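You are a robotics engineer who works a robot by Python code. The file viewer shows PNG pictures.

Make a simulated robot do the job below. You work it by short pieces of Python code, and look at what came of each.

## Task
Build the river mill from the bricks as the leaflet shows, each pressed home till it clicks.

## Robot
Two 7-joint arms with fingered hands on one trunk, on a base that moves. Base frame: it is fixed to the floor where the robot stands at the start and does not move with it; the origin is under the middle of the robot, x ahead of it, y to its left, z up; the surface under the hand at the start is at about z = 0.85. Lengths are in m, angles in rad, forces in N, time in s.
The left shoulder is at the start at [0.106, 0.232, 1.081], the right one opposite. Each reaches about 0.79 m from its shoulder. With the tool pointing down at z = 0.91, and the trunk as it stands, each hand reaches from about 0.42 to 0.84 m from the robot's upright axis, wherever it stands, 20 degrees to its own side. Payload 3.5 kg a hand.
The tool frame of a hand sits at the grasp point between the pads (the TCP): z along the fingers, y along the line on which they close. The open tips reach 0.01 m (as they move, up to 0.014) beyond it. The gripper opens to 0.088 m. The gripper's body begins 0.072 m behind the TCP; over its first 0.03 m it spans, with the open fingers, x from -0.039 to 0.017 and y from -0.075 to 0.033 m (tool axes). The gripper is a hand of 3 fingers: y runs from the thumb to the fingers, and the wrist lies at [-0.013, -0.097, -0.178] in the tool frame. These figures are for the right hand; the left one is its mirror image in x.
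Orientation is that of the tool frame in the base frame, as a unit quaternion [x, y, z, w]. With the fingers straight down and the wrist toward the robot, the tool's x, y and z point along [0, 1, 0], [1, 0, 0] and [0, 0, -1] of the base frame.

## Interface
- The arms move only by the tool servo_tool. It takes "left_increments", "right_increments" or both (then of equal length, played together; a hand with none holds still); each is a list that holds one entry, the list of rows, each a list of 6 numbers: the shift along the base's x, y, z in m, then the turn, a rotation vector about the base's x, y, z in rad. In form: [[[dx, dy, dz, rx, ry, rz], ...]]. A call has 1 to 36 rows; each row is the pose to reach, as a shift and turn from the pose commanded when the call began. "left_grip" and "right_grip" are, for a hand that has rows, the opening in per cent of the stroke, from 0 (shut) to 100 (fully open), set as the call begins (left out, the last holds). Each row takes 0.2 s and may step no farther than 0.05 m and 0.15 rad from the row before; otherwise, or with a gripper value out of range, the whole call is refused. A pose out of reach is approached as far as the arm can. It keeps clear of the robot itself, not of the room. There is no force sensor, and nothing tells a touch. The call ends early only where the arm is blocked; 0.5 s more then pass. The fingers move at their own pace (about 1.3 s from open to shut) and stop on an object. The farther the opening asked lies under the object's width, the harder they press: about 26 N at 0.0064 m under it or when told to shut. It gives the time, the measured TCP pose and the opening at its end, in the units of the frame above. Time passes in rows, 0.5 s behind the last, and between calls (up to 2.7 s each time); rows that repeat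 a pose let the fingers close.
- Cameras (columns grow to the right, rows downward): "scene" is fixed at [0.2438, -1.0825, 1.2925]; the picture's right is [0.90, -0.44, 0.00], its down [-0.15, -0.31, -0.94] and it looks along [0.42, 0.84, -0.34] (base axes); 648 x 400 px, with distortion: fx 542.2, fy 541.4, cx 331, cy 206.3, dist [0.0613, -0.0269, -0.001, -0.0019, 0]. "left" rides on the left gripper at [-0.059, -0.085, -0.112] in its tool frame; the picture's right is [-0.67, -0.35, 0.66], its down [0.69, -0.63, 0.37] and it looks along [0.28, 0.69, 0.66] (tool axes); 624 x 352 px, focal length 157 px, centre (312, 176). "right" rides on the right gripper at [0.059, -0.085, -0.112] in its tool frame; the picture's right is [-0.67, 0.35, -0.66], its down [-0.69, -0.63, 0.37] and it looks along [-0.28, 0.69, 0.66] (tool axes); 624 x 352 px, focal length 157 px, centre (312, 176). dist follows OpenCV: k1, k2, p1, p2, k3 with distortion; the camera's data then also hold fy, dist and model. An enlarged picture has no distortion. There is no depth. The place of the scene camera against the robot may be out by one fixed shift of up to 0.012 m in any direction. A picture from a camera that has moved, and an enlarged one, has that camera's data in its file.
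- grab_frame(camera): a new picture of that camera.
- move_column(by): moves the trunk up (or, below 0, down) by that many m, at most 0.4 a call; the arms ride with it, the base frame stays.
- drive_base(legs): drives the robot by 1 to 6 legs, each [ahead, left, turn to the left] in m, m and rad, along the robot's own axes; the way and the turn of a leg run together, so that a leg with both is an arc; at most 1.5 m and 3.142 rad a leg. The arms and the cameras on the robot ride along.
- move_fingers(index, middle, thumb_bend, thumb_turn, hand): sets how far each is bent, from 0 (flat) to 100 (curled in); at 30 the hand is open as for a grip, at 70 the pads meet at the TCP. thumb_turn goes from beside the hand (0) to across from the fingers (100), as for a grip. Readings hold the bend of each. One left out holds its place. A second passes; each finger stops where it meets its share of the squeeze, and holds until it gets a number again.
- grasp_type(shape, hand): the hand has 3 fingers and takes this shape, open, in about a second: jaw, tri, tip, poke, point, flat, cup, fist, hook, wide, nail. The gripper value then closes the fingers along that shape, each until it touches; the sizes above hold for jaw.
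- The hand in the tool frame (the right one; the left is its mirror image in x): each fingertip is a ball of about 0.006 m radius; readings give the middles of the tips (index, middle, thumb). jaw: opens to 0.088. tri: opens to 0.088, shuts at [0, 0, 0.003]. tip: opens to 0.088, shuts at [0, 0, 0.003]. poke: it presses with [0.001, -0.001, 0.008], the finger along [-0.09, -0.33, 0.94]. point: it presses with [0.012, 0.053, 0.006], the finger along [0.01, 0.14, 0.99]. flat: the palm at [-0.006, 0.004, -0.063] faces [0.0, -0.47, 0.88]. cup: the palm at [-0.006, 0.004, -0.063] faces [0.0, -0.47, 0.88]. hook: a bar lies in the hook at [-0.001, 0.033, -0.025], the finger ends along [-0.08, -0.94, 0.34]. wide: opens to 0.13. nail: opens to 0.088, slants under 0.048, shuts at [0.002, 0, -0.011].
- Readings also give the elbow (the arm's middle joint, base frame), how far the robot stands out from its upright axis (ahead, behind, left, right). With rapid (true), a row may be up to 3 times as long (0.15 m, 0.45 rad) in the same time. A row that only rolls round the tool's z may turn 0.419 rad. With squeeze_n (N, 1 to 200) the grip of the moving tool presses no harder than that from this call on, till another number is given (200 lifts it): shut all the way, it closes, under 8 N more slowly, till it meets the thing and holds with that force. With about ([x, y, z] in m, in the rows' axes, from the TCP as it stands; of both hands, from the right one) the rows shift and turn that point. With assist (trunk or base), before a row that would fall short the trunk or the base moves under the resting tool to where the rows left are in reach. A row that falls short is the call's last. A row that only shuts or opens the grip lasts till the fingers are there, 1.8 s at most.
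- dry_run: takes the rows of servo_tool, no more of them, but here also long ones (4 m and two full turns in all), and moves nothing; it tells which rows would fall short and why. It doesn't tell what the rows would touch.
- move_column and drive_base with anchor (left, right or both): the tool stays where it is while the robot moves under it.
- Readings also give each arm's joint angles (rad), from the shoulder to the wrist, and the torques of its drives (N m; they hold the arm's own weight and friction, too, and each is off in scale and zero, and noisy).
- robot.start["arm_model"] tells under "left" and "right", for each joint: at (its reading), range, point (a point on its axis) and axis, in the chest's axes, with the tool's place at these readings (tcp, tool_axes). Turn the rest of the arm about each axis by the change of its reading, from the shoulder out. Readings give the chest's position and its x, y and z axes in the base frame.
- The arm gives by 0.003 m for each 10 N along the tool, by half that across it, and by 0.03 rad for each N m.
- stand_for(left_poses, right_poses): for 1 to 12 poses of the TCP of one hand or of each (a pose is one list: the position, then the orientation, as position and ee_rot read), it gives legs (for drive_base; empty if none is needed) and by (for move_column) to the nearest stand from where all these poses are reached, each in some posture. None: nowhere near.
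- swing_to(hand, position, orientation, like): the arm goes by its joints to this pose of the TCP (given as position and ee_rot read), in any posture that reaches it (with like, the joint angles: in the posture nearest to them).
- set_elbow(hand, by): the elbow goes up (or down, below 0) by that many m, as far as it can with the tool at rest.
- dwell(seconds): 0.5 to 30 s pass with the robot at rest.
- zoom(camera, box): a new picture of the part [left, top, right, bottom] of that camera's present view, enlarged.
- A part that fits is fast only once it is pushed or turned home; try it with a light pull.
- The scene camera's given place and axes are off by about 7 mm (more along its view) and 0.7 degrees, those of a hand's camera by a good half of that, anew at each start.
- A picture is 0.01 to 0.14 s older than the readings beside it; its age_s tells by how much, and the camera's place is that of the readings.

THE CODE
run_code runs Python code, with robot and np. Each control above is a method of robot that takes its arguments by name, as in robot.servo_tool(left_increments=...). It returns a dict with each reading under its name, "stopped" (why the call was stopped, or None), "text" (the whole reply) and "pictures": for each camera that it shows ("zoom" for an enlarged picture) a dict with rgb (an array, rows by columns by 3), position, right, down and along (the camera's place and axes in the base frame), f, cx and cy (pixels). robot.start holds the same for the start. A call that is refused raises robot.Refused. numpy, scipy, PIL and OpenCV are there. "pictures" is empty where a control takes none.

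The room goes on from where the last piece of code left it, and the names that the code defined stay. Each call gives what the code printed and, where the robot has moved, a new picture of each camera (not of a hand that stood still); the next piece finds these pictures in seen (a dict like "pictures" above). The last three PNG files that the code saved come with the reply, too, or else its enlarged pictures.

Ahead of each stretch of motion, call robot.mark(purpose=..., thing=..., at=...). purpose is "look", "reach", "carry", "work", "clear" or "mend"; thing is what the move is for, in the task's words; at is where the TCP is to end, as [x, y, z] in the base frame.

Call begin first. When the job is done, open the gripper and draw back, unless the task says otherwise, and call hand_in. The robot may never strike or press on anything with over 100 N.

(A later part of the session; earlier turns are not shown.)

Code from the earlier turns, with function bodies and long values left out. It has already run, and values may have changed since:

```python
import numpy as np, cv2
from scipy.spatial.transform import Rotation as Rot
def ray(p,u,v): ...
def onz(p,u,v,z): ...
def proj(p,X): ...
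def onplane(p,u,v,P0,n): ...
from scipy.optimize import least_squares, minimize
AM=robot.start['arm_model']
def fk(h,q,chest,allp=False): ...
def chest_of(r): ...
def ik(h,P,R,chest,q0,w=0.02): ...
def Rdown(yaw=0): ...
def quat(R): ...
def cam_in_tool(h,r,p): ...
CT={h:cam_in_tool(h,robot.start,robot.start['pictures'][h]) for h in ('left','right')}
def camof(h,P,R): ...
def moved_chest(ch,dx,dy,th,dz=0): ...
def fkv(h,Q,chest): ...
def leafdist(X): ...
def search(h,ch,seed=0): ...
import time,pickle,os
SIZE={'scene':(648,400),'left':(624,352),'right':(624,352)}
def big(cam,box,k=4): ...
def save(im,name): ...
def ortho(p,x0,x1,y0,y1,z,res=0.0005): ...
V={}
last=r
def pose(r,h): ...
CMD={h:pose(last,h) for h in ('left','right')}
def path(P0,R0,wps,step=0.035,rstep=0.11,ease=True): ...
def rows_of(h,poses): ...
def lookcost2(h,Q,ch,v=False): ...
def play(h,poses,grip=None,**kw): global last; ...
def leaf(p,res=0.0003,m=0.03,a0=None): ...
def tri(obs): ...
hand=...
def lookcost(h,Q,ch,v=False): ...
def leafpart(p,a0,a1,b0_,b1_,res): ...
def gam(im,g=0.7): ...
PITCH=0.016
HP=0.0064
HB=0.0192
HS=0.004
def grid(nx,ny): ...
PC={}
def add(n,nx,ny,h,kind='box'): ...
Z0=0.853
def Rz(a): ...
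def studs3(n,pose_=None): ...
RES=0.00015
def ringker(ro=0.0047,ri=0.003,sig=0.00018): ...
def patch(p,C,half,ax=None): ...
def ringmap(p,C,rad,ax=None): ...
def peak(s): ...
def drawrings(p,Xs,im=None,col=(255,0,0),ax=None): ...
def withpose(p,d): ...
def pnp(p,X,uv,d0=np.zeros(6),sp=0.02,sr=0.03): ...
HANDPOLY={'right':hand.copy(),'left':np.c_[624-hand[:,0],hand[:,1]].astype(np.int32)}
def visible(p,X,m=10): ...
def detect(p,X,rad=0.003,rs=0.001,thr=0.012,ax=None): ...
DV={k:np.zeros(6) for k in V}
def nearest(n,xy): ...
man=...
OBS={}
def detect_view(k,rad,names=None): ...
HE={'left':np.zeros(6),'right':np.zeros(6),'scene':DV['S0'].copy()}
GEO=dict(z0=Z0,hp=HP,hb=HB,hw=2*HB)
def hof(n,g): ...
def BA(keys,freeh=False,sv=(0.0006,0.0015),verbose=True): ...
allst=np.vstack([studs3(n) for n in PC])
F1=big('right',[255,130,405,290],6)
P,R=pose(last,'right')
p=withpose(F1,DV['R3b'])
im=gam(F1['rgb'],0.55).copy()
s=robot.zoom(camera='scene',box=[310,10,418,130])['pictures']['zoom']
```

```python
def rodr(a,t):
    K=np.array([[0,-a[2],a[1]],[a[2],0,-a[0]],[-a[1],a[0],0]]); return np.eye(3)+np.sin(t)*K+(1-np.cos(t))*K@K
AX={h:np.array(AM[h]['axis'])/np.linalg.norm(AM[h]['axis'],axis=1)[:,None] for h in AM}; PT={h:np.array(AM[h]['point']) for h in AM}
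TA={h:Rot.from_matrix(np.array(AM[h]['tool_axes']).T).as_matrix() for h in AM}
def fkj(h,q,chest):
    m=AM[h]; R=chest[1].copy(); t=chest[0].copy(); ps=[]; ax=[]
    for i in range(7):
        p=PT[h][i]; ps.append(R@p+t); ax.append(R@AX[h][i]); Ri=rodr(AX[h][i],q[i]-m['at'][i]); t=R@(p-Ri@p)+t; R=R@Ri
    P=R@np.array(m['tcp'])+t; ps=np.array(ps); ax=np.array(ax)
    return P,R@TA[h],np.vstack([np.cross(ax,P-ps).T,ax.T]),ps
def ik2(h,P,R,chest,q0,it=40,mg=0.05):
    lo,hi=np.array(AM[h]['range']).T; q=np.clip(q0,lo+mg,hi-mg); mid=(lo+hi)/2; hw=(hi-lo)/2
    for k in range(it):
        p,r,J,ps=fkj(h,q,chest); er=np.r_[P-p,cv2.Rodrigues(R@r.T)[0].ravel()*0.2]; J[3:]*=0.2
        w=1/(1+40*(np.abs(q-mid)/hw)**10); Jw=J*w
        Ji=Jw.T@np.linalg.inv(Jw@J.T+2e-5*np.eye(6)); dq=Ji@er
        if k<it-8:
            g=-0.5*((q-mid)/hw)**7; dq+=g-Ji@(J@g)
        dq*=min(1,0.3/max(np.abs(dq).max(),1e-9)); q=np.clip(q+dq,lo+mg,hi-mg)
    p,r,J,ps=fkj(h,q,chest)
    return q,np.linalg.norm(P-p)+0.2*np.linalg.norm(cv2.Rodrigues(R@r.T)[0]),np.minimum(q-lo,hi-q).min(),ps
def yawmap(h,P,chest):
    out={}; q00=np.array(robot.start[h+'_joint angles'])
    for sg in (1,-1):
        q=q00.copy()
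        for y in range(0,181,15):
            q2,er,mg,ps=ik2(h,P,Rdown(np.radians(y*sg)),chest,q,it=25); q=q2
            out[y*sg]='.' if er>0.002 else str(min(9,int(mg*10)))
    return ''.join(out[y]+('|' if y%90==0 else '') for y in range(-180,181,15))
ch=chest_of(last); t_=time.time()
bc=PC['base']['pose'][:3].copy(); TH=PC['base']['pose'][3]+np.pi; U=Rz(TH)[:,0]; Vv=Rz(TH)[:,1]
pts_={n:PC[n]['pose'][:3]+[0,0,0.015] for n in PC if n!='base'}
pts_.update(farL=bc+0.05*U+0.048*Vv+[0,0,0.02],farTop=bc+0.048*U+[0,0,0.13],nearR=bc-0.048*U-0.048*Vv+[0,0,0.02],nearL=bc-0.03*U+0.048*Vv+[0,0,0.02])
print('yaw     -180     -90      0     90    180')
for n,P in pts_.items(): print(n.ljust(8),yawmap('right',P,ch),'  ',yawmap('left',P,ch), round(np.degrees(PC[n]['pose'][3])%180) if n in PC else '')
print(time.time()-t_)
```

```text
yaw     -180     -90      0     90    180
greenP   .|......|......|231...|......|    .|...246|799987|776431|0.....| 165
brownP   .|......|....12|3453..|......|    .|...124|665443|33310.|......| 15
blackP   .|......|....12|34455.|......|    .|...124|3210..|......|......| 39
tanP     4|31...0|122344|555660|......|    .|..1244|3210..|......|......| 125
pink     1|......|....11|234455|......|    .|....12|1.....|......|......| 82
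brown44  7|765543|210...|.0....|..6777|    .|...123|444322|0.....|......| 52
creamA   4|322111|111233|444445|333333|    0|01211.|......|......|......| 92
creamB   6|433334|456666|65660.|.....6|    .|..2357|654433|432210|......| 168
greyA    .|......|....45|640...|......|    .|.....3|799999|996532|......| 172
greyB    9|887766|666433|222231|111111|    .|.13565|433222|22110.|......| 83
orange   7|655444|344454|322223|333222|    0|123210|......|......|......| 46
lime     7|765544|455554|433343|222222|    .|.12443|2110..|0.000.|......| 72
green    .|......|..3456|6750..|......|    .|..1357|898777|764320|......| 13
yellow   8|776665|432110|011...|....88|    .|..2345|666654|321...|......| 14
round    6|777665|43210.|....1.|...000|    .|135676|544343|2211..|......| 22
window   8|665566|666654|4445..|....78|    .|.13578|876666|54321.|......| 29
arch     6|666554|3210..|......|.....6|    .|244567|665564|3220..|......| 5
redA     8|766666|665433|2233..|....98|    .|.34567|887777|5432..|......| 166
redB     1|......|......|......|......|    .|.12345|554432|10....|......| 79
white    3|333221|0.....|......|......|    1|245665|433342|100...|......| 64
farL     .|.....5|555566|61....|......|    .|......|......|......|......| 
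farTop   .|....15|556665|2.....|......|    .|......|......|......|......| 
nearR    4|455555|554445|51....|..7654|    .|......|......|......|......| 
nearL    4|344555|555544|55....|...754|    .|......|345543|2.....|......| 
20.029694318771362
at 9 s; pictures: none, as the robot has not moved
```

```python
def yawof(R): return np.arctan2(R[1,1],R[0,1])
def dry(h,wps,show=False):
    """wps: list of (P, yaw in degrees or R); turns are split so the way round is as given"""
    out=[]; P0,R0=CMD[h]; y0=np.degrees(yawof(R0)); idx=[]
    for P,y in wps:
        P=np.array(P,float)
        if np.isscalar(y):
            n=int(abs(y-y0)//100)+1
            for k in range(1,n+1): out.append((P0+(P-P0)*k/n,Rdown(np.radians(y0+(y-y0)*k/n))))
            y0=y
        else: out.append((P,y)); y0=np.degrees(yawof(y))
        P0=P; idx.append(len(out))
    r=robot.dry_run(**{h+'_increments':[rows_of(h,out)]})
    if show: print(idx,r['text'])
    return r
t_=time.time()
mid=([0.65,-0.05,0.98],-40)
for n,y in [('greenP',-15),('brownP',15),('brownP',-75),('greyA',-8),('greyB',-97),('pink',-8),('white',-116),('redB',-101)]:
    P=PC[n]['pose'][:3]; print(n,y); r=dry('right',[mid,(P+[0,0,0.07],y),(P+[0,0,0.01],y)],True)
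print(r.keys(),time.time()-t_)
```

```text
greenP -15
[1, 2, 3] right hand would fall short: row 2, 3 (row 2: the arm would meet the robot's body; short by 0.08 m and 0.122 rad; no clear posture reaches the last pose from here; it does with the base 0.071 m ahead and 0.071 to the left; it does with the tool turned by [0.506, -0.14, 0.0] rad about the base axes; with assist the robot looks for a place from which the rows are in reach)
right fingertips at the last pose, as now bent (base frame): [[0.728, 0.271, 0.865], [0.725, 0.257, 0.864], [0.631, 0.291, 0.866]]
brownP 15
[1, 2, 3] every row is in reach
right fingertips at the last pose, as now bent (base frame): [[0.625, 0.306, 0.865], [0.629, 0.292, 0.864], [0.531, 0.275, 0.866]]
brownP -75
[1, 2, 3] right hand would fall short: row 2, 3 (row 2: the arm would meet the robot's body; short by 0.161 m and 0.279 rad; no clear posture reaches the last pose from here; it does with the base 0.141 m ahead and 0.141 to the left; with assist the robot looks for a place from which the rows are in reach)
right fingertips at the last pose, as now bent (base frame): [[0.596, 0.242, 0.865], [0.583, 0.237, 0.864], [0.566, 0.336, 0.866]]
greyA -8
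[1, 2, 3] every row is in reach
right fingertips at the last pose, as now bent (base frame): [[0.786, 0.174, 0.865], [0.785, 0.16, 0.864], [0.687, 0.182, 0.866]]
greyB -97
[1, 2, 3] every row is in reach
right fingertips at the last pose, as now bent (base frame): [[0.512, 0.001, 0.865], [0.498, 0.002, 0.864], [0.519, 0.1, 0.866]]
pink -8
[1, 2, 3] right hand would fall short: row 2, 3 (row 2: the arm would meet the robot's body; short by 0.137 m and 0.175 rad; no clear posture reaches the last pose from here; it does with the base 0.0 m ahead and 0.1 to the left; it does with the tool turned by [0.419, 0.314, 0.0] rad about the base axes; with assist the robot looks for a place from which the rows are in reach)
right fingertips at the last pose, as now bent (base frame): [[0.424, 0.284, 0.865], [0.423, 0.27, 0.864], [0.325, 0.293, 0.866]]
white -116
[1, 2, 3] every row is in reach
right fingertips at the last pose, as now bent (base frame): [[0.402, -0.142, 0.865], [0.389, -0.137, 0.864], [0.441, -0.051, 0.866]]
redB -101
[1, 2, 3] every row is in reach
right fingertips at the last pose, as now bent (base frame): [[0.452, -0.244, 0.865], [0.438, -0.242, 0.864], [0.466, -0.146, 0.866]]
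dict_keys(['stopped', 'text', 'every row is in reach', 'right fingertips at the last pose, as now bent (base frame)', 'pictures']) 5.606107473373413
at 9 s; pictures: scene
```

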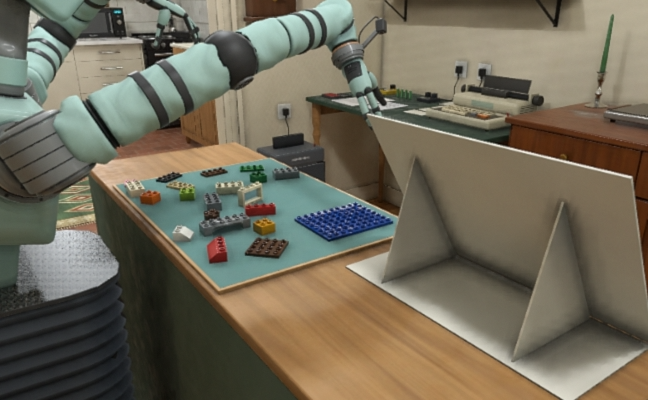

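```python
import re
def mp(i,j,z=0):
    """model grid (stud units, edges at whole numbers) to base frame; house at the far end"""
    x,y,z0,a=PC['base']['pose']; return np.array([x,y,z0+HP+z])+Rz(a)@np.array([(i-5)*PITCH,(j-4)*PITCH,0])
def okdry(h,wps):
    r=dry(h,wps); t=r['text']
    if t.startswith('every'): return 'ok'
    return 'B' if 'body' in t else ('A' if 'other arm' in t else 'x')
def yaws(n,lo,hi):
    a=np.degrees(PC[n]['pose'][3]); return [(round(a+90*k),'L' if k%2==0 else 'S') for k in range(-4,6) if lo<=a+90*k<=hi]
names=[n for n in PC if n!='base']
t_=time.time()
for s in (0.13,0.22):
    print('RIGHT hand, base to the left by',s); sh=-s*Vv; mid=([0.65,-0.15,0.98],-40)
    for n in names:
        P=PC[n]['pose'][:3]+sh; print(' ',n,[(y,k,okdry('right',[mid,(P+[0,0,0.07],y),(P+[0,0,0.01],y)])) for y,k in yaws(n,-130,65)])
    for nm,P in dict(pink=mp(1,1,0.01),house=mp(2,4,0.11),grey=mp(2,5,0.015),tree=mp(8,7,0.02),white=mp(8,1,0.02)).items():
        P=P+sh; print('  place',nm,[(y,okdry('right',[mid,(P+[0,0,0.04],y),(P,y)])) for y in (-82,8)])
print(time.time()-t_); save(np.zeros((8,8,3),np.uint8),'a.png')
```

```text
RIGHT hand, base to the left by 0.13
  greenP [(-105, 'S', 'B'), (-15, 'L', 'ok')]
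  brownP [(-75, 'S', 'B'), (15, 'L', 'ok')]
  blackP [(-51, 'S', 'B'), (39, 'L', 'ok')]
  tanP [(-55, 'L', 'ok'), (35, 'S', 'ok')]
  pink [(-98, 'L', 'B'), (-8, 'S', 'ok')]
  brown44 [(-128, 'L', 'ok'), (-38, 'S', 'ok'), (52, 'L', 'ok')]
  creamA [(-88, 'L', 'ok'), (2, 'S', 'ok')]
  creamB [(-102, 'S', 'ok'), (-12, 'L', 'ok')]
  greyA [(-98, 'S', 'x'), (-8, 'L', 'ok')]
  greyB [(-97, 'L', 'ok'), (-7, 'S', 'ok')]
  orange [(-44, 'S', 'ok'), (46, 'L', 'x')]
  lime [(-108, 'L', 'ok'), (-18, 'S', 'ok')]
  green [(-77, 'S', 'ok'), (13, 'L', 'ok')]
  yellow [(-76, 'S', 'ok'), (14, 'L', 'ok')]
  round [(-68, 'S', 'ok'), (22, 'L', 'x')]
  window [(-61, 'S', 'ok'), (29, 'L', 'ok')]
  arch [(-85, 'S', 'ok'), (5, 'L', 'x')]
  redA [(-104, 'S', 'ok'), (-14, 'L', 'ok')]
  redB [(-101, 'L', 'ok'), (-11, 'S', 'x')]
  white [(-116, 'L', 'ok'), (-26, 'S', 'x'), (64, 'L', 'x')]
  place pink [(-82, 'ok'), (8, 'ok')]
  place house [(-82, 'ok'), (8, 'x')]
  place grey [(-82, 'ok'), (8, 'ok')]
  place tree [(-82, 'ok'), (8, 'ok')]
  place white [(-82, 'ok'), (8, 'ok')]
RIGHT hand, base to the left by 0.22
  greenP [(-105, 'S', 'x'), (-15, 'L', 'ok')]
  brownP [(-75, 'S', 'ok'), (15, 'L', 'ok')]
  blackP [(-51, 'S', 'ok'), (39, 'L', 'ok')]
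  tanP [(-55, 'L', 'ok'), (35, 'S', 'ok')]
  pink [(-98, 'L', 'ok'), (-8, 'S', 'ok')]
  brown44 [(-128, 'L', 'ok'), (-38, 'S', 'ok'), (52, 'L', 'ok')]
  creamA [(-88, 'L', 'ok'), (2, 'S', 'x')]
  creamB [(-102, 'S', 'ok'), (-12, 'L', 'ok')]
  greyA [(-98, 'S', 'x'), (-8, 'L', 'ok')]
  greyB [(-97, 'L', 'ok'), (-7, 'S', 'x')]
  orange [(-44, 'S', 'x'), (46, 'L', 'x')]
  lime [(-108, 'L', 'ok'), (-18, 'S', 'ok')]
  green [(-77, 'S', 'ok'), (13, 'L', 'ok')]
  yellow [(-76, 'S', 'ok'), (14, 'L', 'ok')]
  round [(-68, 'S', 'ok'), (22, 'L', 'ok')]
  window [(-61, 'S', 'ok'), (29, 'L', 'ok')]
  arch [(-85, 'S', 'ok'), (5, 'L', 'ok')]
  redA [(-104, 'S', 'ok'), (-14, 'L', 'ok')]
  redB [(-101, 'L', 'ok'), (-11, 'S', 'ok')]
  white [(-116, 'L', 'ok'), (-26, 'S', 'x'), (64, 'L', 'x')]
  place pink [(-82, 'ok'), (8, 'x')]
  place house [(-82, 'ok'), (8, 'x')]
  place grey [(-82, 'ok'), (8, 'x')]
  place tree [(-82, 'ok'), (8, 'x')]
  place white [(-82, 'ok'), (8, 'ok')]
44.90626907348633
at 9 s; pictures: scene, a.png
```

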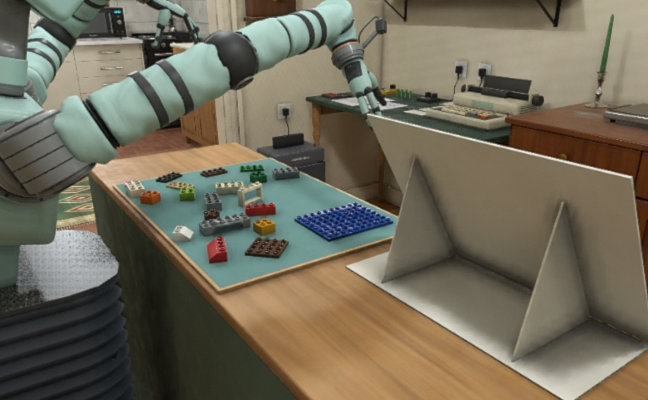

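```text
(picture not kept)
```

```python
for s in (-0.22,-0.32):
    print('LEFT hand, base to the left by',s); sh=-s*Vv; mid=([0.6,0.25,1.0],0)
    for n in names:
        P=PC[n]['pose'][:3]+sh; print(' ',n,[(y,k,okdry('left',[mid,(P+[0,0,0.07],y),(P+[0,0,0.01],y)])) for y,k in yaws(n,-110,130)])
    for nm,P in dict(pink=mp(1,1,0.01),house=mp(2,4,0.11),grey=mp(2,5,0.015),tree=mp(8,7,0.02),white=mp(8,1,0.02)).items():
        P=P+sh; print('  place',nm,[(y,okdry('left',[mid,(P+[0,0,0.04],y),(P,y)])) for y in (-82,8,98)])
```

```text
LEFT hand, base to the left by -0.22
  greenP [(-105, 'S', 'x'), (-15, 'L', 'ok'), (75, 'S', 'ok')]
  brownP [(-75, 'S', 'ok'), (15, 'L', 'ok'), (105, 'S', 'ok')]
  blackP [(-51, 'S', 'ok'), (39, 'L', 'ok'), (129, 'S', 'x')]
  tanP [(-55, 'L', 'ok'), (35, 'S', 'ok'), (125, 'L', 'x')]
  pink [(-98, 'L', 'x'), (-8, 'S', 'ok'), (82, 'L', 'ok')]
  brown44 [(-38, 'S', 'ok'), (52, 'L', 'B')]
  creamA [(-88, 'L', 'ok'), (2, 'S', 'x'), (92, 'L', 'x')]
  creamB [(-102, 'S', 'ok'), (-12, 'L', 'ok'), (78, 'S', 'ok')]
  greyA [(-98, 'S', 'x'), (-8, 'L', 'ok'), (82, 'S', 'ok')]
  greyB [(-97, 'L', 'ok'), (-7, 'S', 'ok'), (83, 'L', 'x')]
  orange [(-44, 'S', 'ok'), (46, 'L', 'x')]
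  lime [(-108, 'L', 'ok'), (-18, 'S', 'ok'), (72, 'L', 'x')]
  green [(-77, 'S', 'ok'), (13, 'L', 'ok'), (103, 'S', 'ok')]
  yellow [(-76, 'S', 'ok'), (14, 'L', 'ok'), (104, 'S', 'x')]
  round [(-68, 'S', 'ok'), (22, 'L', 'x'), (112, 'S', 'x')]
  window [(-61, 'S', 'ok'), (29, 'L', 'ok'), (119, 'S', 'x')]
  arch [(-85, 'S', 'ok'), (5, 'L', 'ok'), (95, 'S', 'B')]
  redA [(-104, 'S', 'ok'), (-14, 'L', 'ok'), (76, 'S', 'ok')]
  redB [(-101, 'L', 'ok'), (-11, 'S', 'ok'), (79, 'L', 'B')]
  white [(-26, 'S', 'x'), (64, 'L', 'x')]
  place pink [(-82, 'x'), (8, 'ok'), (98, 'x')]
  place house [(-82, 'x'), (8, 'ok'), (98, 'x')]
  place grey [(-82, 'x'), (8, 'ok'), (98, 'x')]
  place tree [(-82, 'ok'), (8, 'ok'), (98, 'B')]
  place white [(-82, 'ok'), (8, 'ok'), (98, 'B')]
LEFT hand, base to the left by -0.32
  greenP [(-105, 'S', 'x'), (-15, 'L', 'ok'), (75, 'S', 'ok')]
  brownP [(-75, 'S', 'ok'), (15, 'L', 'ok'), (105, 'S', 'ok')]
  blackP [(-51, 'S', 'ok'), (39, 'L', 'ok'), (129, 'S', 'x')]
  tanP [(-55, 'L', 'ok'), (35, 'S', 'ok'), (125, 'L', 'x')]
  pink [(-98, 'L', 'x'), (-8, 'S', 'ok'), (82, 'L', 'ok')]
  brown44 [(-38, 'S', 'ok'), (52, 'L', 'ok')]
  creamA [(-88, 'L', 'x'), (2, 'S', 'ok'), (92, 'L', 'ok')]
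  creamB [(-102, 'S', 'x'), (-12, 'L', 'ok'), (78, 'S', 'ok')]
  greyA [(-98, 'S', 'x'), (-8, 'L', 'ok'), (82, 'S', 'ok')]
  greyB [(-97, 'L', 'ok'), (-7, 'S', 'ok'), (83, 'L', 'x')]
  orange [(-44, 'S', 'ok'), (46, 'L', 'x')]
  lime [(-108, 'L', 'x'), (-18, 'S', 'ok'), (72, 'L', 'ok')]
  green [(-77, 'S', 'ok'), (13, 'L', 'ok'), (103, 'S', 'ok')]
  yellow [(-76, 'S', 'ok'), (14, 'L', 'ok'), (104, 'S', 'x')]
  round [(-68, 'S', 'ok'), (22, 'L', 'x'), (112, 'S', 'x')]
  window [(-61, 'S', 'ok'), (29, 'L', 'ok'), (119, 'S', 'x')]
  arch [(-85, 'S', 'ok'), (5, 'L', 'x'), (95, 'S', 'x')]
  redA [(-104, 'S', 'ok'), (-14, 'L', 'ok'), (76, 'S', 'ok')]
  redB [(-101, 'L', 'ok'), (-11, 'S', 'x'), (79, 'L', 'x')]
  white [(-26, 'S', 'x'), (64, 'L', 'x')]
  place pink [(-82, 'ok'), (8, 'ok'), (98, 'x')]
  place house [(-82, 'ok'), (8, 'ok'), (98, 'x')]
  place grey [(-82, 'ok'), (8, 'ok'), (98, 'x')]
  place tree [(-82, 'ok'), (8, 'ok'), (98, 'x')]
  place white [(-82, 'ok'), (8, 'ok'), (98, 'ok')]
at 9 s; pictures: scene
```

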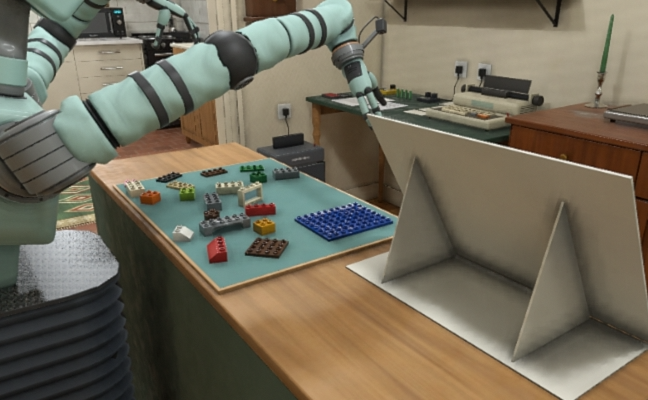

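```python
# model frame: +i along U (away from the robot), +j along Vv (left)
PC['base']['pose'][3]+=np.pi
for k in OBS: OBS[k]=[(n,79-i,uv,s) if n=='base' else (n,i,uv,s) for n,i,uv,s in OBS[k]]
print(mp(0,0),mp(10,8))
s=0.14; sh=-s*Vv; mid=([0.65,-0.15,0.98],-40); good=True
for nm,P,ys in [('green',mp(2,1,0.01),(8,)),('brown',mp(7,1,0.01),(8,-82)),('grey',mp(2,3,0.02),(8,)),('white',mp(8,1,0.02),(-82,)),('tan',mp(7,4,0.03),(8,-82)),('house',mp(2,4,0.11),(8,-82)),('tree',mp(8,7,0.05),(-37,-82))]:
    P=P+sh; o=[(y,okdry('right',[mid,(P+[0,0,0.04],y),(P,y)])) for y in ys]; print(nm,o); good&=any(x[1]=='ok' for x in o)
if good:
    robot.mark(purpose='reach',thing='green 2x4 plate',at=(PC['greenP']['pose'][:3]+[0,0,0.012]).tolist())
    last=robot.drive_base(legs=[[0.0,0.14,0.0]]); print(last['text'])
```

```text
[ 0.65778245 -0.23747065  0.8642865 ] [ 0.79820194 -0.08825146  0.8642865 ]
green [(8, 'ok')]
brown [(8, 'x'), (-82, 'ok')]
grey [(8, 'ok')]
white [(-82, 'ok')]
tan [(8, 'ok'), (-82, 'ok')]
house [(8, 'ok'), (-82, 'ok')]
tree [(-37, 'ok'), (-82, 'ok')]
t: 10.6
left_position: [0.5029, 0.4645, 1.1803]
left_ee_rot: [0.656, 0.754, 0.0, 0.001]
left_finger_gap: 0.0877
left_shape: jaw
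left_bend: [30.0, 30.0, 30.0, 97.0]
left_fingertips: [[-0.005, 0.0491, 0.0022], [0.0088, 0.0498, 0.0029], [0.0002, -0.0497, 0.0012]]
left_joint angles: [2.012, 1.497, -0.878, 1.887, 2.396, -2.168, 1.651]
left_joint torques: [6.58, -0.21, 3.39, -2.89, -0.23, -0.03, 0.07]
left_elbow: [0.2531, 0.6506, 1.1995]
right_position: [0.7941, -0.0128, 1.0747]
right_ee_rot: [0.9, -0.318, 0.291, -0.065]
right_finger_gap: 0.0877
right_shape: jaw
right_bend: [30.0, 30.0, 30.0, 97.0]
right_fingertips: [[0.0055, 0.0488, 0.0023], [-0.0087, 0.0494, 0.0027], [0.0002, -0.05, 0.0008]]
right_joint angles: [2.201, 0.593, -1.857, 0.585, -2.368, 2.309, -1.15]
right_joint torques: [15.18, 5.34, 2.14, -3.05, -0.34, -0.18, -0.04]
right_elbow: [0.4867, -0.0355, 1.1957]
trunk travel left (down, up): [-0.148, 0.307]
robot x, y, heading: [0.0684, 0.1488, 0.139]
stands out: [0.741, 0.251, 0.536, 0.318]
chest position: [0.1108, 0.151, 1.0666]
chest axes: [[0.9603, 0.1341, -0.2445], [-0.1377, 0.9905, 0.0022], [0.2425, 0.0316, 0.9696]]
at 11 s; pictures: scene, right, left
```

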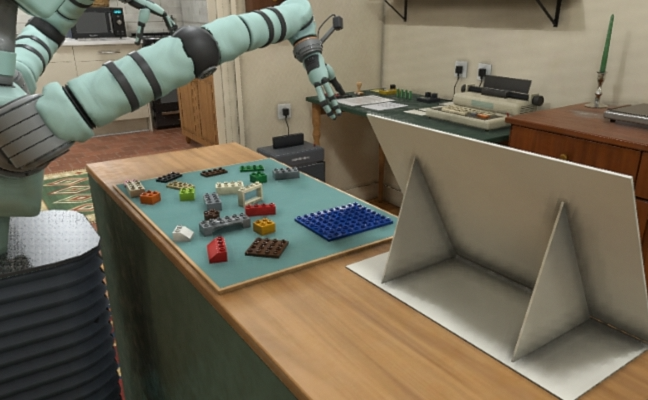

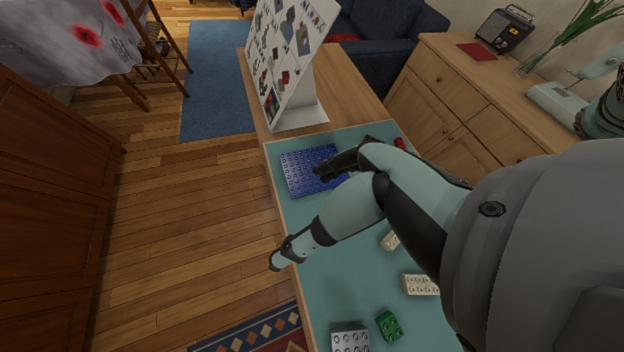

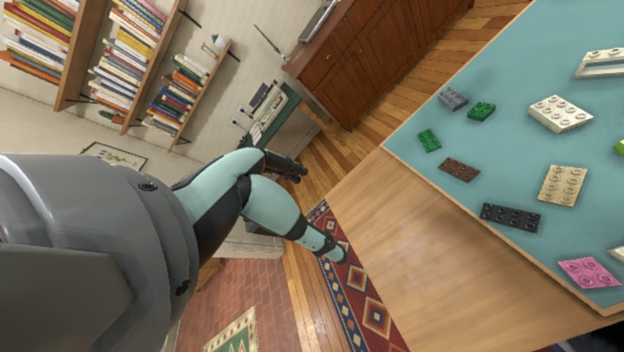

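```python
def addview(k,cam,box,zf=4,names=None,usehand=True):
    v=big(cam,box,zf); v['st']=last; v['usehand']=usehand; V[k]=v; DV[k]=HE[cam].copy()
    for rad in (0.005,0.0015):
        o=detect_view(k,rad,names); o=[x for x in o if x[3]>0.11]; X=np.array([studs3(n)[i] for n,i,uv,s in o]); uv=np.array([x[2] for x in o])
        DV[k]=pnp(v,X,uv,DV[k]); r_=np.linalg.norm(proj(withpose(v,DV[k]),X)-uv,axis=1)
    OBS[k]=[x for x,e_ in zip(o,r_) if e_<1.5]
    print(k,len(o),len(OBS[k]),np.percentile(r_,[50,90]).round(2),((DV[k]-HE[cam])*1000).round(1))
addview('R4','right',[272,135,445,352]); addview('L4','left',[405,40,624,295])
BA(['L0','R0','S0','L1','R1','R2b','R3b','R4','L4'],sv=(0.001,0.002))
CMD={h:pose(last,h) for h in ('left','right')}
CMD['right']=(CMD['right'][0],Rot.from_rotvec([-0.005,0.003,-0.004]).as_matrix()@CMD['right'][1])
P=PC['greenP']['pose'][:3]; T=mp(2,1,0.012)
P2=PC['brownP']['pose'][:3]; T2=mp(7,1,0.012)
dry('right',[(P+[0,0,0.05],-15),(P+[0,0,0.011],-15),(P+[0,0,0.08],-15),(T+[0,0,0.06],8),(T,8),(T+[0,0,0.07],8),(P2+[0,0,0.07],15),(P2+[0,0,0.01],15),(P2+[0,0,0.08],15),(T2+[0,0,0.05],8),(T2,8)],True)
save(np.zeros((8,8,3),np.uint8),'a.png')
```

```text
R4 54 54 [0.17 0.29] [ 0.6 -0.6 -0.1  0.5 -0.   0.8]
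L4 58 58 [0.28 0.68] [ 1.4  1.2 -1.1  1.4 -3.2 -3.2]
L0 201 rms 0.24 [-0.9  0.1 -0.5 -0.7 -0.   0.7]
R0 166 rms 0.09 [ 0.7  0.8 -0.3 -0.8  0.6 -1.3]
S0 209 rms 0.14 
L1 154 rms 0.13 [ 0.7 -0.3  0.2  0.1  0.4  0.9]
R1 119 rms 0.1 [-0.3 -1.2  0.3 -0.7 -0.2 -0.1]
R2b 78 rms 0.07 [-0.   0.2  0.1  0.6  0.9  1. ]
R3b 18 rms 0.12 [-0.4  0.7  0.5  0.3 -1.3  0.6]
R4 54 rms 0.13 [ 0.3 -0.3 -0.1  0.6  0.2  0.6]
L4 58 rms 0.13 [ 0.3  0.1 -0.4  0.1 -1.  -1.2]
{'left': [1.6, -0.2, -5.7, -3.3, -3.7, 2.5], 'right': [1.7, 0.6, 4.1, -0.5, 1.8, 4.9], 'scene': [3.5, 4.9, 7.6, -13.2, -1.6, 2.6]} {'z0': np.float64(857.79), 'hp': np.float64(6.4), 'hb': np.float64(19.2), 'hw': np.float64(38.4)}
sd [1.5 0.8 1.7 1.6 1.4 1.6 1.  0.8 1.7 1.3 1.2 1.7 2.  1.8 0.9 0.2 1.7 0.6
 1.9 0.  0.  0. ]
[2, 3, 4, 5, 6, 7, 8, 9, 10, 11, 12] right hand would fall short: row 11, 12 (row 11: joint 7 at its end (1 is at the shoulder); short by 0.025 m and 0.0 rad; another posture of the arm reaches the last pose; with assist the robot looks for a place from which the rows are in reach)
right fingertips at the last pose, as now bent (base frame): [[0.815, -0.199, 0.872], [0.818, -0.212, 0.872], [0.717, -0.217, 0.874]]
at 11 s; pictures: scene, a.png
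```

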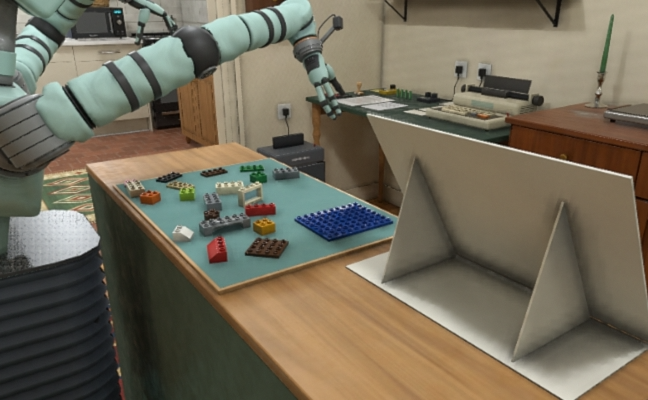

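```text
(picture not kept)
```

```python
ch=chest_of(last)
def ik_sw(h,P,R,chest,fam,q3):
    """IK with joint 3 fixed, no limits; angles wrapped"""
    q=np.array([2.0,1.0,q3,1.4,-2.1,1.7,-2.0]) if fam>0 else np.array([2.0,1.0,q3,1.4,2.1,-1.7,2.0])
    Wt=R@TA[h].T@(PT[h][5]-np.array(AM[h]['tcp']))+P
    for k in range(25):
        p,r,J,ps=fkj(h,q,chest); ax=J[3:].T; Jw=np.cross(ax[[0,1,3]],ps[5]-ps[[0,1,3]]).T; er=Wt-ps[5]
        if np.linalg.norm(er)<1e-4: break
        dq=np.linalg.solve(Jw.T@Jw+1e-5*np.eye(3),Jw.T@er); q[[0,1,3]]+=dq*min(1,0.4/np.abs(dq).max()); q[3]=max(q[3],0.1)
    if np.linalg.norm(er)>0.002: return None
    # wrist, closed form
    q[4:]=AM[h]['at'][4:]; p,r,J,ps=fkj(h,q,chest); a5,a6,a7=J[3:].T[4:]; D=R@r.T; t7=D@a7
    A_=(a7-(a7@a6)*a6)@a5; B_=np.cross(a6,a7)@a5; C_=t7@a5-(a7@a6)*(a6@a5); n=np.hypot(A_,B_)
    if abs(C_)>n: return None
    for sg in (1,-1):
        d6=np.arctan2(B_,A_)+sg*np.arccos(C_/n); q6=(AM[h]['at'][5]+d6+np.pi)%(2*np.pi)-np.pi
        if q6*fam>0: break
    ang=lambda ax,u,v: np.arctan2(np.cross(u,v)@ax,u@v-(u@ax)*(v@ax))
    d5=ang(a5,rodr(a6,d6)@a7,t7); Rr=(rodr(a5,d5)@rodr(a6,d6)).T@D; d7=ang(a7,a6,Rr@a6)
    q[4:]=(np.array(AM[h]['at'][4:])+[d5,d6,d7]+np.pi)%(2*np.pi)-np.pi
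    return q,ps[3]
def show(nm,P,y,R=None,chest=None):
    R=Rdown(np.radians(y)) if R is None else R; s=nm.ljust(9)+str(y).rjust(5)
    for fam in (1,-1):
        for q3 in (-0.6,-1.1,-1.6):
            o=ik_sw('right',P,R,chest or ch,fam,q3)
            if o is None: s+=' |      none     '; continue
            q,el=o; lo,hi=np.array(AM['right']['range']).T; okk=np.minimum(q-lo,hi-q).min()>0.05
            s+=' |%s%4.1f %4.1f %4.1f'%(' ' if okk else '!',*q[4:])+(' z%.2f'%el[2] if fam>0 else '')
        s+=' #'
    print(s)
for n,y in [('greenP',-15),('brownP',15),('brownP',-75),('greyA',-8),('greyB',-97),('greyB',-7),('pink',-8),('yellow',-76),('white',-116),('arch',-85),('tanP',35),('tanP',-55),('window',-61),('creamA',-88),('creamA',2),('creamB',-102),('creamB',-12),('brown44',-38),('redA',-14),('redB',-101),('blackP',39),('orange',-44),('round',-68),('green',-77),('lime',-108)]:
    show(n,PC[n]['pose'][:3]+[0,0,0.015],y)
for nm,P,ys in [('green',mp(2,1,0.01),(8,)),('brown',mp(7,1,0.01),(8,-82)),('grey',mp(2,3,0.02),(8,)),('tan',mp(7,4,0.03),(8,-82)),('house',mp(2,4,0.11),(8,-82)),('tree',mp(8,7,0.05),(-37,-82))]:
    for y in ys: show('@'+nm,P,y)
```

```text
greenP     -15 |  2.4  2.3 -2.8 z0.95 |!-3.1  2.1 -2.3 z1.03 | -2.5  1.7 -1.9 z1.11 # |  1.0 -2.3  2.0 |  1.4 -2.1  2.2 |  1.7 -1.7  2.3 #
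brownP      15 |! 2.4  2.4  3.1 z0.89 |!-3.1  2.0 -2.4 z1.01 | -2.5  1.5 -1.9 z1.13 # |  1.1 -2.4  1.8 |  1.4 -2.0  2.0 |  1.5 -1.5  2.1 #
brownP     -75 |      none      |      none      | -2.6  2.5 -1.5 z1.10 # |      none      |      none      |  2.6 -2.5 -2.7 #
greyA       -8 |  2.8  2.1 -2.8 z0.95 |!-2.9  1.8 -2.4 z1.03 | -2.4  1.5 -2.0 z1.11 # |  1.0 -2.1  1.7 |  1.3 -1.8  1.9 |  1.5 -1.5  1.9 #
greyB      -97 |      none      |      none      | -2.3  2.4 -0.8 z1.13 # |      none      |      none      |  2.7 -2.4 -2.0 #
greyB       -7 |      none      |!-3.1  2.3 -2.1 z1.04 |!-2.8  1.9 -1.7 z1.14 # |      none      |! 1.7 -2.3  2.7 |! 1.5 -1.9  2.7 #
pink        -8 |      none      |      none      | -2.4  2.0 -1.2 z1.19 # |      none      |      none      |! 2.1 -2.0 -3.0 #
yellow     -76 |      none      |!-3.0  2.6 -1.8 z1.08 | -2.7  2.2 -1.4 z1.14 # |      none      |  2.3 -2.6 -2.7 |  2.1 -2.2 -2.9 #
white     -116 |      none      |!-2.7  2.9 -0.9 z1.07 | -2.2  2.3 -0.4 z1.14 # |      none      |!-3.1 -2.9 -1.3 |  2.7 -2.3 -1.8 #
arch       -85 |      none      |      none      | -2.6  2.4 -1.1 z1.14 # |      none      |      none      |  2.4 -2.4 -2.4 #
tanP        35 |  2.2  2.8  2.6 z0.83 |!-3.0  2.0 -2.5 z1.00 | -2.6  1.4 -1.9 z1.14 # |  1.5 -2.8  1.8 |  1.4 -2.0  2.0 |  1.3 -1.4  2.1 #
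tanP       -55 |      none      |      none      | -2.4  2.3 -1.1 z1.15 # |      none      |      none      |  2.5 -2.3 -2.5 #
window     -61 |      none      |      none      | -2.6  2.3 -1.4 z1.13 # |      none      |      none      |  2.2 -2.3 -2.9 #
creamA     -88 |      none      |      none      | -1.8  2.2 -0.3 z1.16 # |      none      |      none      |! 2.8 -2.2 -1.9 #
creamA       2 |      none      |      none      | -2.6  2.0 -1.2 z1.18 # |      none      |      none      |! 1.9 -2.0 -3.0 #
creamB    -102 |      none      |      none      | -2.4  2.5 -1.0 z1.12 # |      none      |      none      |! 2.8 -2.5 -2.1 #
creamB     -12 |      none      |! 3.1  2.4 -2.3 z1.02 | -2.7  1.9 -1.7 z1.14 # |      none      |  1.7 -2.4  2.7 |  1.6 -1.9  2.6 #
brown44    -38 | -2.5  1.4 -1.7 z1.17 | -2.6  1.5 -1.8 z1.16 | -2.6  1.5 -1.8 z1.16 # |  1.4 -1.4  2.2 |  1.4 -1.5  2.2 |  1.4 -1.5  2.2 #
redA       -14 |!-3.1  2.2 -2.5 z0.99 | -2.8  1.8 -2.1 z1.08 | -2.7  1.6 -1.8 z1.14 # |  1.5 -2.2  2.2 |  1.5 -1.8  2.2 |  1.4 -1.6  2.3 #
redB      -101 |!-3.1  2.9 -1.6 z1.09 | -2.7  2.5 -1.2 z1.12 | -2.6  2.4 -1.1 z1.15 # |! 2.8 -2.9 -2.0 |  2.5 -2.5 -2.4 |  2.3 -2.4 -2.5 #
blackP      39 |  2.1  2.6  2.4 z0.83 |!-3.1  2.0 -2.6 z0.99 | -2.6  1.4 -1.9 z1.15 # |  1.1 -2.6  1.5 |  1.4 -2.0  1.9 |  1.4 -1.4  2.0 #
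orange     -44 |      none      |      none      | -2.3  2.3 -0.8 z1.16 # |      none      |      none      |  2.4 -2.3 -2.3 #
round      -68 |      none      |      none      | -2.6  2.4 -1.2 z1.14 # |      none      |      none      |  2.3 -2.4 -2.4 #
green      -77 |      none      |      none      | -2.6  2.4 -1.6 z1.10 # |      none      |      none      |  2.4 -2.4 -2.8 #
lime      -108 |      none      |      none      | -2.0  2.3 -0.4 z1.13 # |      none      |      none      |! 2.9 -2.3 -1.8 #
@green       8 |!-2.1  1.0 -3.0 z1.08 | -1.9  0.9 -2.9 z1.11 | -1.8  0.7 -2.8 z1.14 # |  1.6 -1.0  0.7 |  1.7 -0.9  0.7 |  1.7 -0.7  0.7 #
@brown       8 |!-2.2  1.2  3.0 z1.03 |!-1.9  1.0 -3.1 z1.08 |!-1.7  0.8 -3.1 z1.12 # |  1.6 -1.2  0.6 |  1.7 -1.0  0.5 |  1.9 -0.8  0.5 #
@brown     -82 |  2.7  2.4 -2.4 z1.00 |!-3.0  2.2 -2.1 z1.06 | -2.5  1.9 -1.8 z1.10 # |  1.4 -2.4  2.6 |  1.7 -2.2  2.6 |  1.8 -1.9  2.5 #
@grey        8 | -2.2  1.1 -2.9 z1.07 | -2.0  0.9 -2.8 z1.12 | -2.0  0.8 -2.7 z1.14 # |  1.6 -1.1  0.9 |  1.6 -0.9  0.8 |  1.6 -0.8  0.8 #
@tan         8 |!-2.3  1.3 -3.1 z1.03 |!-2.1  1.1 -3.0 z1.09 | -1.8  0.9 -2.9 z1.13 # |  1.6 -1.3  0.8 |  1.7 -1.1  0.8 |  1.7 -0.9  0.7 #
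@tan       -82 |  2.5  2.7 -2.6 z1.01 |!-3.1  2.4 -2.1 z1.06 | -2.6  2.1 -1.8 z1.11 # |  1.6 -2.7  2.9 |  1.8 -2.4  2.8 |  1.9 -2.1  2.7 #
@house       8 |!-2.1  1.4 -3.0 z1.10 | -2.0  1.2 -2.9 z1.14 | -1.9  1.1 -2.9 z1.17 # |  1.8 -1.4  0.9 |  1.8 -1.2  0.9 |  1.8 -1.1  0.8 #
@house     -82 |      none      |! 3.0  2.8 -2.4 z1.11 | -2.7  2.4 -1.9 z1.17 # |      none      |! 2.4 -2.8 -3.0 |! 2.2 -2.4  3.0 #
@tree      -37 |! 3.1  2.1 -2.7 z1.01 | -2.8  1.8 -2.3 z1.08 | -2.4  1.6 -2.1 z1.14 # |  1.4 -2.1  1.9 |  1.5 -1.8  2.0 |  1.6 -1.6  2.0 #
@tree      -82 |! 2.2  2.9 -2.7 z1.02 |! 3.1  2.5 -2.2 z1.07 | -2.6  2.1 -1.9 z1.12 # |! 1.7 -2.9  3.0 |  1.9 -2.5  2.9 |  2.0 -2.1  2.8 #
at 11 s; pictures: none, as the robot has not moved
```

```python
pre=[(P+[0,0,0.05],-15),(T+[0,0,0.06],8)]
for y in (-75,-65,-55):
    print(y); dry('right',pre+[(P2+[0,0,0.05],y),(P2+[0,0,0.01],y)],True)
for y in (8,4,0):
    print('place',y); dry('right',pre+[(P2+[0,0,0.05],15),(T2+[0,0,0.03],y),(T2,y)],True)
for ax,a in [(U,0.08),(U,-0.08),(Vv,0.08),(Vv,-0.08)]:
    R=Rot.from_rotvec(ax*a).as_matrix()@Rdown(TH); print(ax.round(1),a); show('tilt',T2,8,R)
for d in ([0.02,0,0],[0,-0.04,0],[0,0,-0.05],[0,0,0.05]):
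    print(d); show('shift',T2-np.array(d),8)
save(np.zeros((8,8,3),np.uint8),'a.png')
```

```text
-75
[2, 3, 4, 5] every row is in reach
right fingertips at the last pose, as now bent (base frame): [[0.596, 0.235, 0.864], [0.582, 0.23, 0.863], [0.565, 0.329, 0.866]]
-65
[2, 3, 4, 5] every row is in reach
right fingertips at the last pose, as now bent (base frame): [[0.603, 0.238, 0.864], [0.591, 0.232, 0.863], [0.557, 0.326, 0.866]]
-55
[2, 3, 4, 5] every row is in reach
right fingertips at the last pose, as now bent (base frame): [[0.61, 0.243, 0.864], [0.599, 0.235, 0.863], [0.549, 0.322, 0.866]]
place 8
[2, 3, 4, 5, 6] right hand would fall short: row 5, 6 (row 5: joint 7 at its end (1 is at the shoulder); short by 0.014 m and 0.017 rad; another posture of the arm reaches the last pose; with assist the robot looks for a place from which the rows are in reach)
right fingertips at the last pose, as now bent (base frame): [[0.815, -0.199, 0.872], [0.818, -0.212, 0.872], [0.717, -0.217, 0.874]]
place 4
[2, 3, 4, 5, 6] every row is in reach
right fingertips at the last pose, as now bent (base frame): [[0.815, -0.202, 0.872], [0.817, -0.216, 0.872], [0.717, -0.214, 0.874]]
place 0
[2, 3, 4, 5, 6] every row is in reach
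right fingertips at the last pose, as now bent (base frame): [[0.816, -0.205, 0.872], [0.817, -0.219, 0.872], [0.717, -0.21, 0.874]]
[1.  0.1 0. ] 0.08
tilt         8 |!-2.1  1.2  3.0 z1.03 |!-1.8  1.0  3.1 z1.08 |!-1.5  0.8  3.1 z1.12 # |  1.7 -1.2  0.5 |  1.9 -1.0  0.5 |  2.0 -0.8  0.4 #
[1.  0.1 0. ] -0.08
tilt         8 |!-2.3  1.3  3.1 z1.03 |!-2.1  1.0 -3.1 z1.08 |!-1.8  0.8 -3.0 z1.12 # |  1.5 -1.3  0.6 |  1.6 -1.0  0.6 |  1.7 -0.8  0.6 #
[-0.1  1.   0. ] 0.08
tilt         8 | -2.3  1.4  2.9 z1.03 |!-1.9  1.1  3.1 z1.08 |!-1.6  0.9  3.1 z1.12 # |  1.7 -1.4  0.6 |  1.8 -1.1  0.5 |  2.0 -0.9  0.5 #
[-0.1  1.   0. ] -0.08
tilt         8 |!-2.2  1.1  3.1 z1.03 |!-1.9  0.9 -3.0 z1.08 | -1.7  0.7 -2.9 z1.12 # |  1.5 -1.1  0.6 |  1.7 -0.9  0.6 |  1.7 -0.7  0.5 #
[0.02, 0, 0]
shift        8 |!-2.2  1.2  3.1 z1.04 |!-1.9  1.0 -3.0 z1.09 |!-1.7  0.8 -3.0 z1.13 # |  1.6 -1.2  0.6 |  1.7 -1.0  0.6 |  1.8 -0.8  0.6 #
[0, -0.04, 0]
shift        8 |!-2.3  1.3  3.1 z1.02 |!-2.0  1.0 -3.0 z1.08 | -1.8  0.8 -2.9 z1.12 # |  1.5 -1.3  0.7 |  1.6 -1.0  0.7 |  1.7 -0.8  0.7 #
[0, 0, -0.05]
shift        8 |!-2.2  1.3  3.0 z1.05 |!-1.9  1.1  3.1 z1.10 |!-1.7  0.9 -3.1 z1.14 # |  1.7 -1.3  0.6 |  1.8 -1.1  0.6 |  1.9 -0.9  0.5 #
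[0, 0, 0.05]
shift        8 |!-2.2  1.1  3.1 z1.00 |!-1.9  0.9 -3.1 z1.06 |!-1.7  0.7 -3.0 z1.10 # |  1.5 -1.1  0.5 |  1.7 -0.9  0.5 |  1.8 -0.7  0.5 #
at 11 s; pictures: scene, a.png
```

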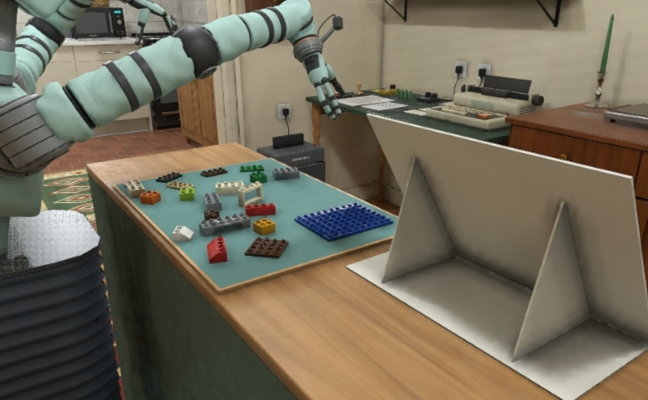

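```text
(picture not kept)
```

```python
yG=np.degrees(PC['greenP']['pose'][3])-180
print(okdry('right',[(P+[0,0,0.05],yG-90),(P+[0,0,0.011],yG-90)]))
def go(wps,grip=None,step=0.035,rstep=0.11,check=True,hold=0,**kw):
    P0,R0=CMD['right']; w=[(np.array(p,float),Rdown(np.radians(y)) if np.isscalar(y) else y) for p,y in wps]
    ps=path(P0,R0,w,step,rstep); ps+=[ps[-1]]*hold
    if check:
        sub=ps if len(ps)<=36 else [ps[i] for i in np.linspace(0,len(ps)-1,36).round().astype(int)]
        t=robot.dry_run(right_increments=[rows_of('right',sub)])['text']
        if not t.startswith('every'): print('NOT MOVED:',t); return None
    return play('right',ps,grip,**kw)
r=go([(P+[0.02,-0.04,0.10],yG-10),(P+[0,0,0.04],yG)],grip=87)
print(r['text'])
```

```text
ok
right t 15.9 P [ 0.7689 -0.1122  0.9538] err mm [-0.1 -3.6 -0.4] rot err mrad [-5.  9. -0.] gap 0.0781 stopped None
t: 15.9
left_position: [0.5028, 0.4596, 1.1804]
left_ee_rot: [0.656, 0.755, 0.001, 0.0]
left_finger_gap: 0.0877
left_shape: jaw
left_bend: [30.0, 30.0, 30.0, 97.0]
left_fingertips: [[-0.005, 0.0491, 0.0022], [0.0088, 0.0498, 0.0029], [0.0002, -0.0497, 0.0012]]
left_joint angles: [2.004, 1.506, -0.873, 1.887, 2.393, -2.161, 1.639]
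left_joint torques: [5.7, 0.85, 3.25, -2.67, -0.27, 0.04, 0.05]
left_elbow: [0.25, 0.6493, 1.1954]
right_position: [0.7689, -0.1122, 0.9538]
right_ee_rot: [0.793, 0.609, -0.005, -0.001]
right_finger_gap: 0.0781
right_shape: jaw
right_bend: [34.0, 35.0, 34.0, 98.0]
right_fingertips: [[0.0048, 0.0445, 0.0045], [-0.0087, 0.0444, 0.0031], [0.0002, -0.0443, 0.003]]
right_joint angles: [1.997, 1.297, -1.751, 1.482, -2.154, 1.269, -2.377]
right_joint torques: [13.43, 1.74, 5.72, -2.22, -0.17, -0.09, -0.03]
right_elbow: [0.4345, -0.241, 1.1707]
right joints allow a turn about the tool's z of: [1.571, -0.349]
trunk travel left (down, up): [-0.148, 0.307]
robot x, y, heading: [0.0683, 0.1488, 0.139]
stands out: [0.717, 0.251, 0.53, 0.523]
chest position: [0.1101, 0.1438, 1.0662]
chest axes: [[0.9601, 0.1358, -0.2444], [-0.1378, 0.9904, 0.0092], [0.2433, 0.0248, 0.9696]]
at 16 s; pictures: scene, right, left
```

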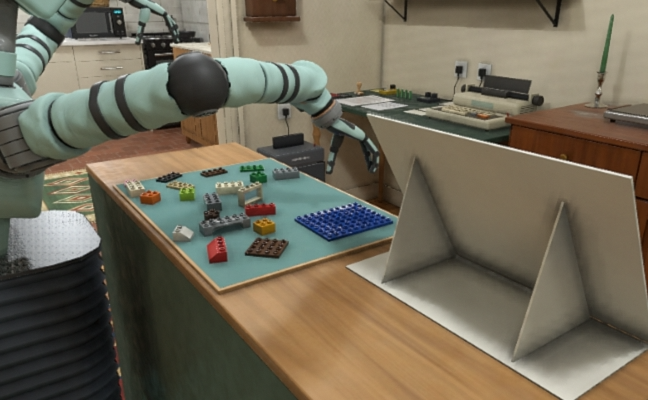

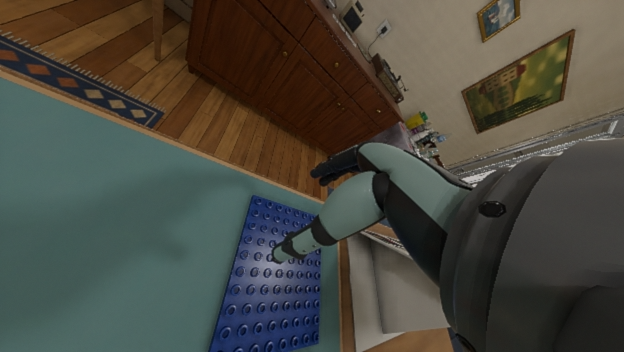

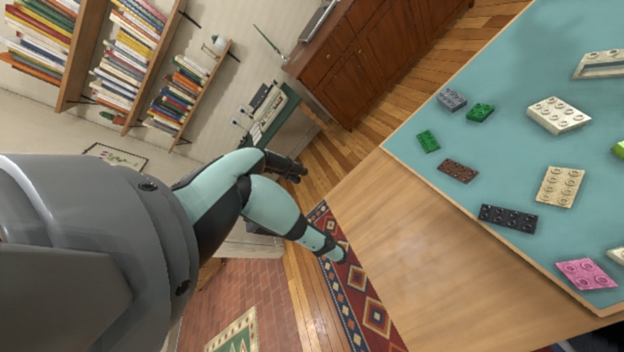

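```python
addview('R5','right',[205,190,325,352],6,['base'])
BA(['L0','R0','S0','L1','R1','R2b','R3b','R4','L4','R5'],sv=(0.001,0.002))
def zoomat(cam,X,half,dv=None):
    """one enlarged picture round the point X; half = half width in base pixels"""
    p=robot.grab_frame(camera=cam)['pictures'][cam]; d=HE[cam] if dv is None else dv
    u,v=proj(withpose(p,d),X)[0]; W,H=SIZE[cam]; hh=half*H/W
    u=np.clip(u,half,W-half); v=np.clip(v,hh,H-hh)
    z=dict(robot.zoom(camera=cam,box=[int(u-half),int(v-hh),int(u-half)+int(2*half),int(v-hh)+int(round(2*hh))])['pictures']['zoom']); z['cam']=cam
    return z
def tips(r,P=None,R=None):
    if P is None: P,R=pose(r,'right')
    return np.array(r['right_fingertips'])@R.T+P
def drawballs(p,Xs,im,k=1,col=(255,0,0),rad=0.006):
    for X in Xs:
        uv=(proj(p,X)[0]+0.5)*k-0.5; rr=rad*p['f']/((X-p['position'])@p['along'])*k
        cv2.circle(im,(int(uv[0]*16),int(uv[1]*16)),int(rr*16),col,1,cv2.LINE_AA,4)
    return im
def up(im,k): return cv2.resize(im,None,fx=k,fy=k,interpolation=cv2.INTER_CUBIC)
tp=tips(last); zs=zoomat('scene',tp.mean(0)+[0,0,0.02],54); ps_=withpose(zs,HE['scene'])
save(drawballs(ps_,tp,up(gam(zs['rgb'],0.6),2),2),'a.png')
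F5=big('right',[258,158,362,275],6); pf=withpose(F5,DV['R5'])
save(drawballs(pf,tp,up(gam(F5['rgb'],0.55),2),2),'b.png')
```

```text
R5 53 53 [0.11 0.22] [-1.4  0.1  0.7  1.2  0.4 -0.2]
L0 201 rms 0.24 [-0.9  0.1 -0.5 -0.7 -0.   0.7]
R0 166 rms 0.09 [ 1.   0.8 -0.5 -1.1  0.6 -1.3]
S0 209 rms 0.14 
L1 154 rms 0.13 [ 0.7 -0.3  0.2  0.1  0.4  0.9]
R1 119 rms 0.1 [ 0.1 -1.2  0.2 -0.9 -0.3 -0.1]
R2b 78 rms 0.07 [ 0.2  0.1 -0.   0.4  0.9  1.1]
R3b 18 rms 0.12 [-0.4  0.6  0.4  0.2 -1.2  0.5]
R4 54 rms 0.14 [ 0.3 -0.4 -0.3  0.5  0.2  0.6]
L4 58 rms 0.13 [ 0.3  0.1 -0.3  0.1 -1.  -1.2]
R5 53 rms 0.11 [-0.9  0.1  0.6  0.7 -0.  -0.1]
{'left': [1.3, -0.4, -5.8, -3.1, -3.6, 2.7], 'right': [1.6, 0.5, 4.0, -0.4, 2.0, 5.1], 'scene': [3.2, 4.6, 7.5, -13.2, -1.3, 2.8]} {'z0': np.float64(858.13), 'hp': np.float64(6.4), 'hb': np.float64(19.2), 'hw': np.float64(38.4)}
sd [1.5 0.8 1.7 1.6 1.4 1.6 0.9 0.7 1.7 1.2 1.1 1.6 2.  1.8 0.8 0.2 1.7 0.6
 1.9 0.  0.  0. ]
at 16 s; pictures: a.png, b.png
```

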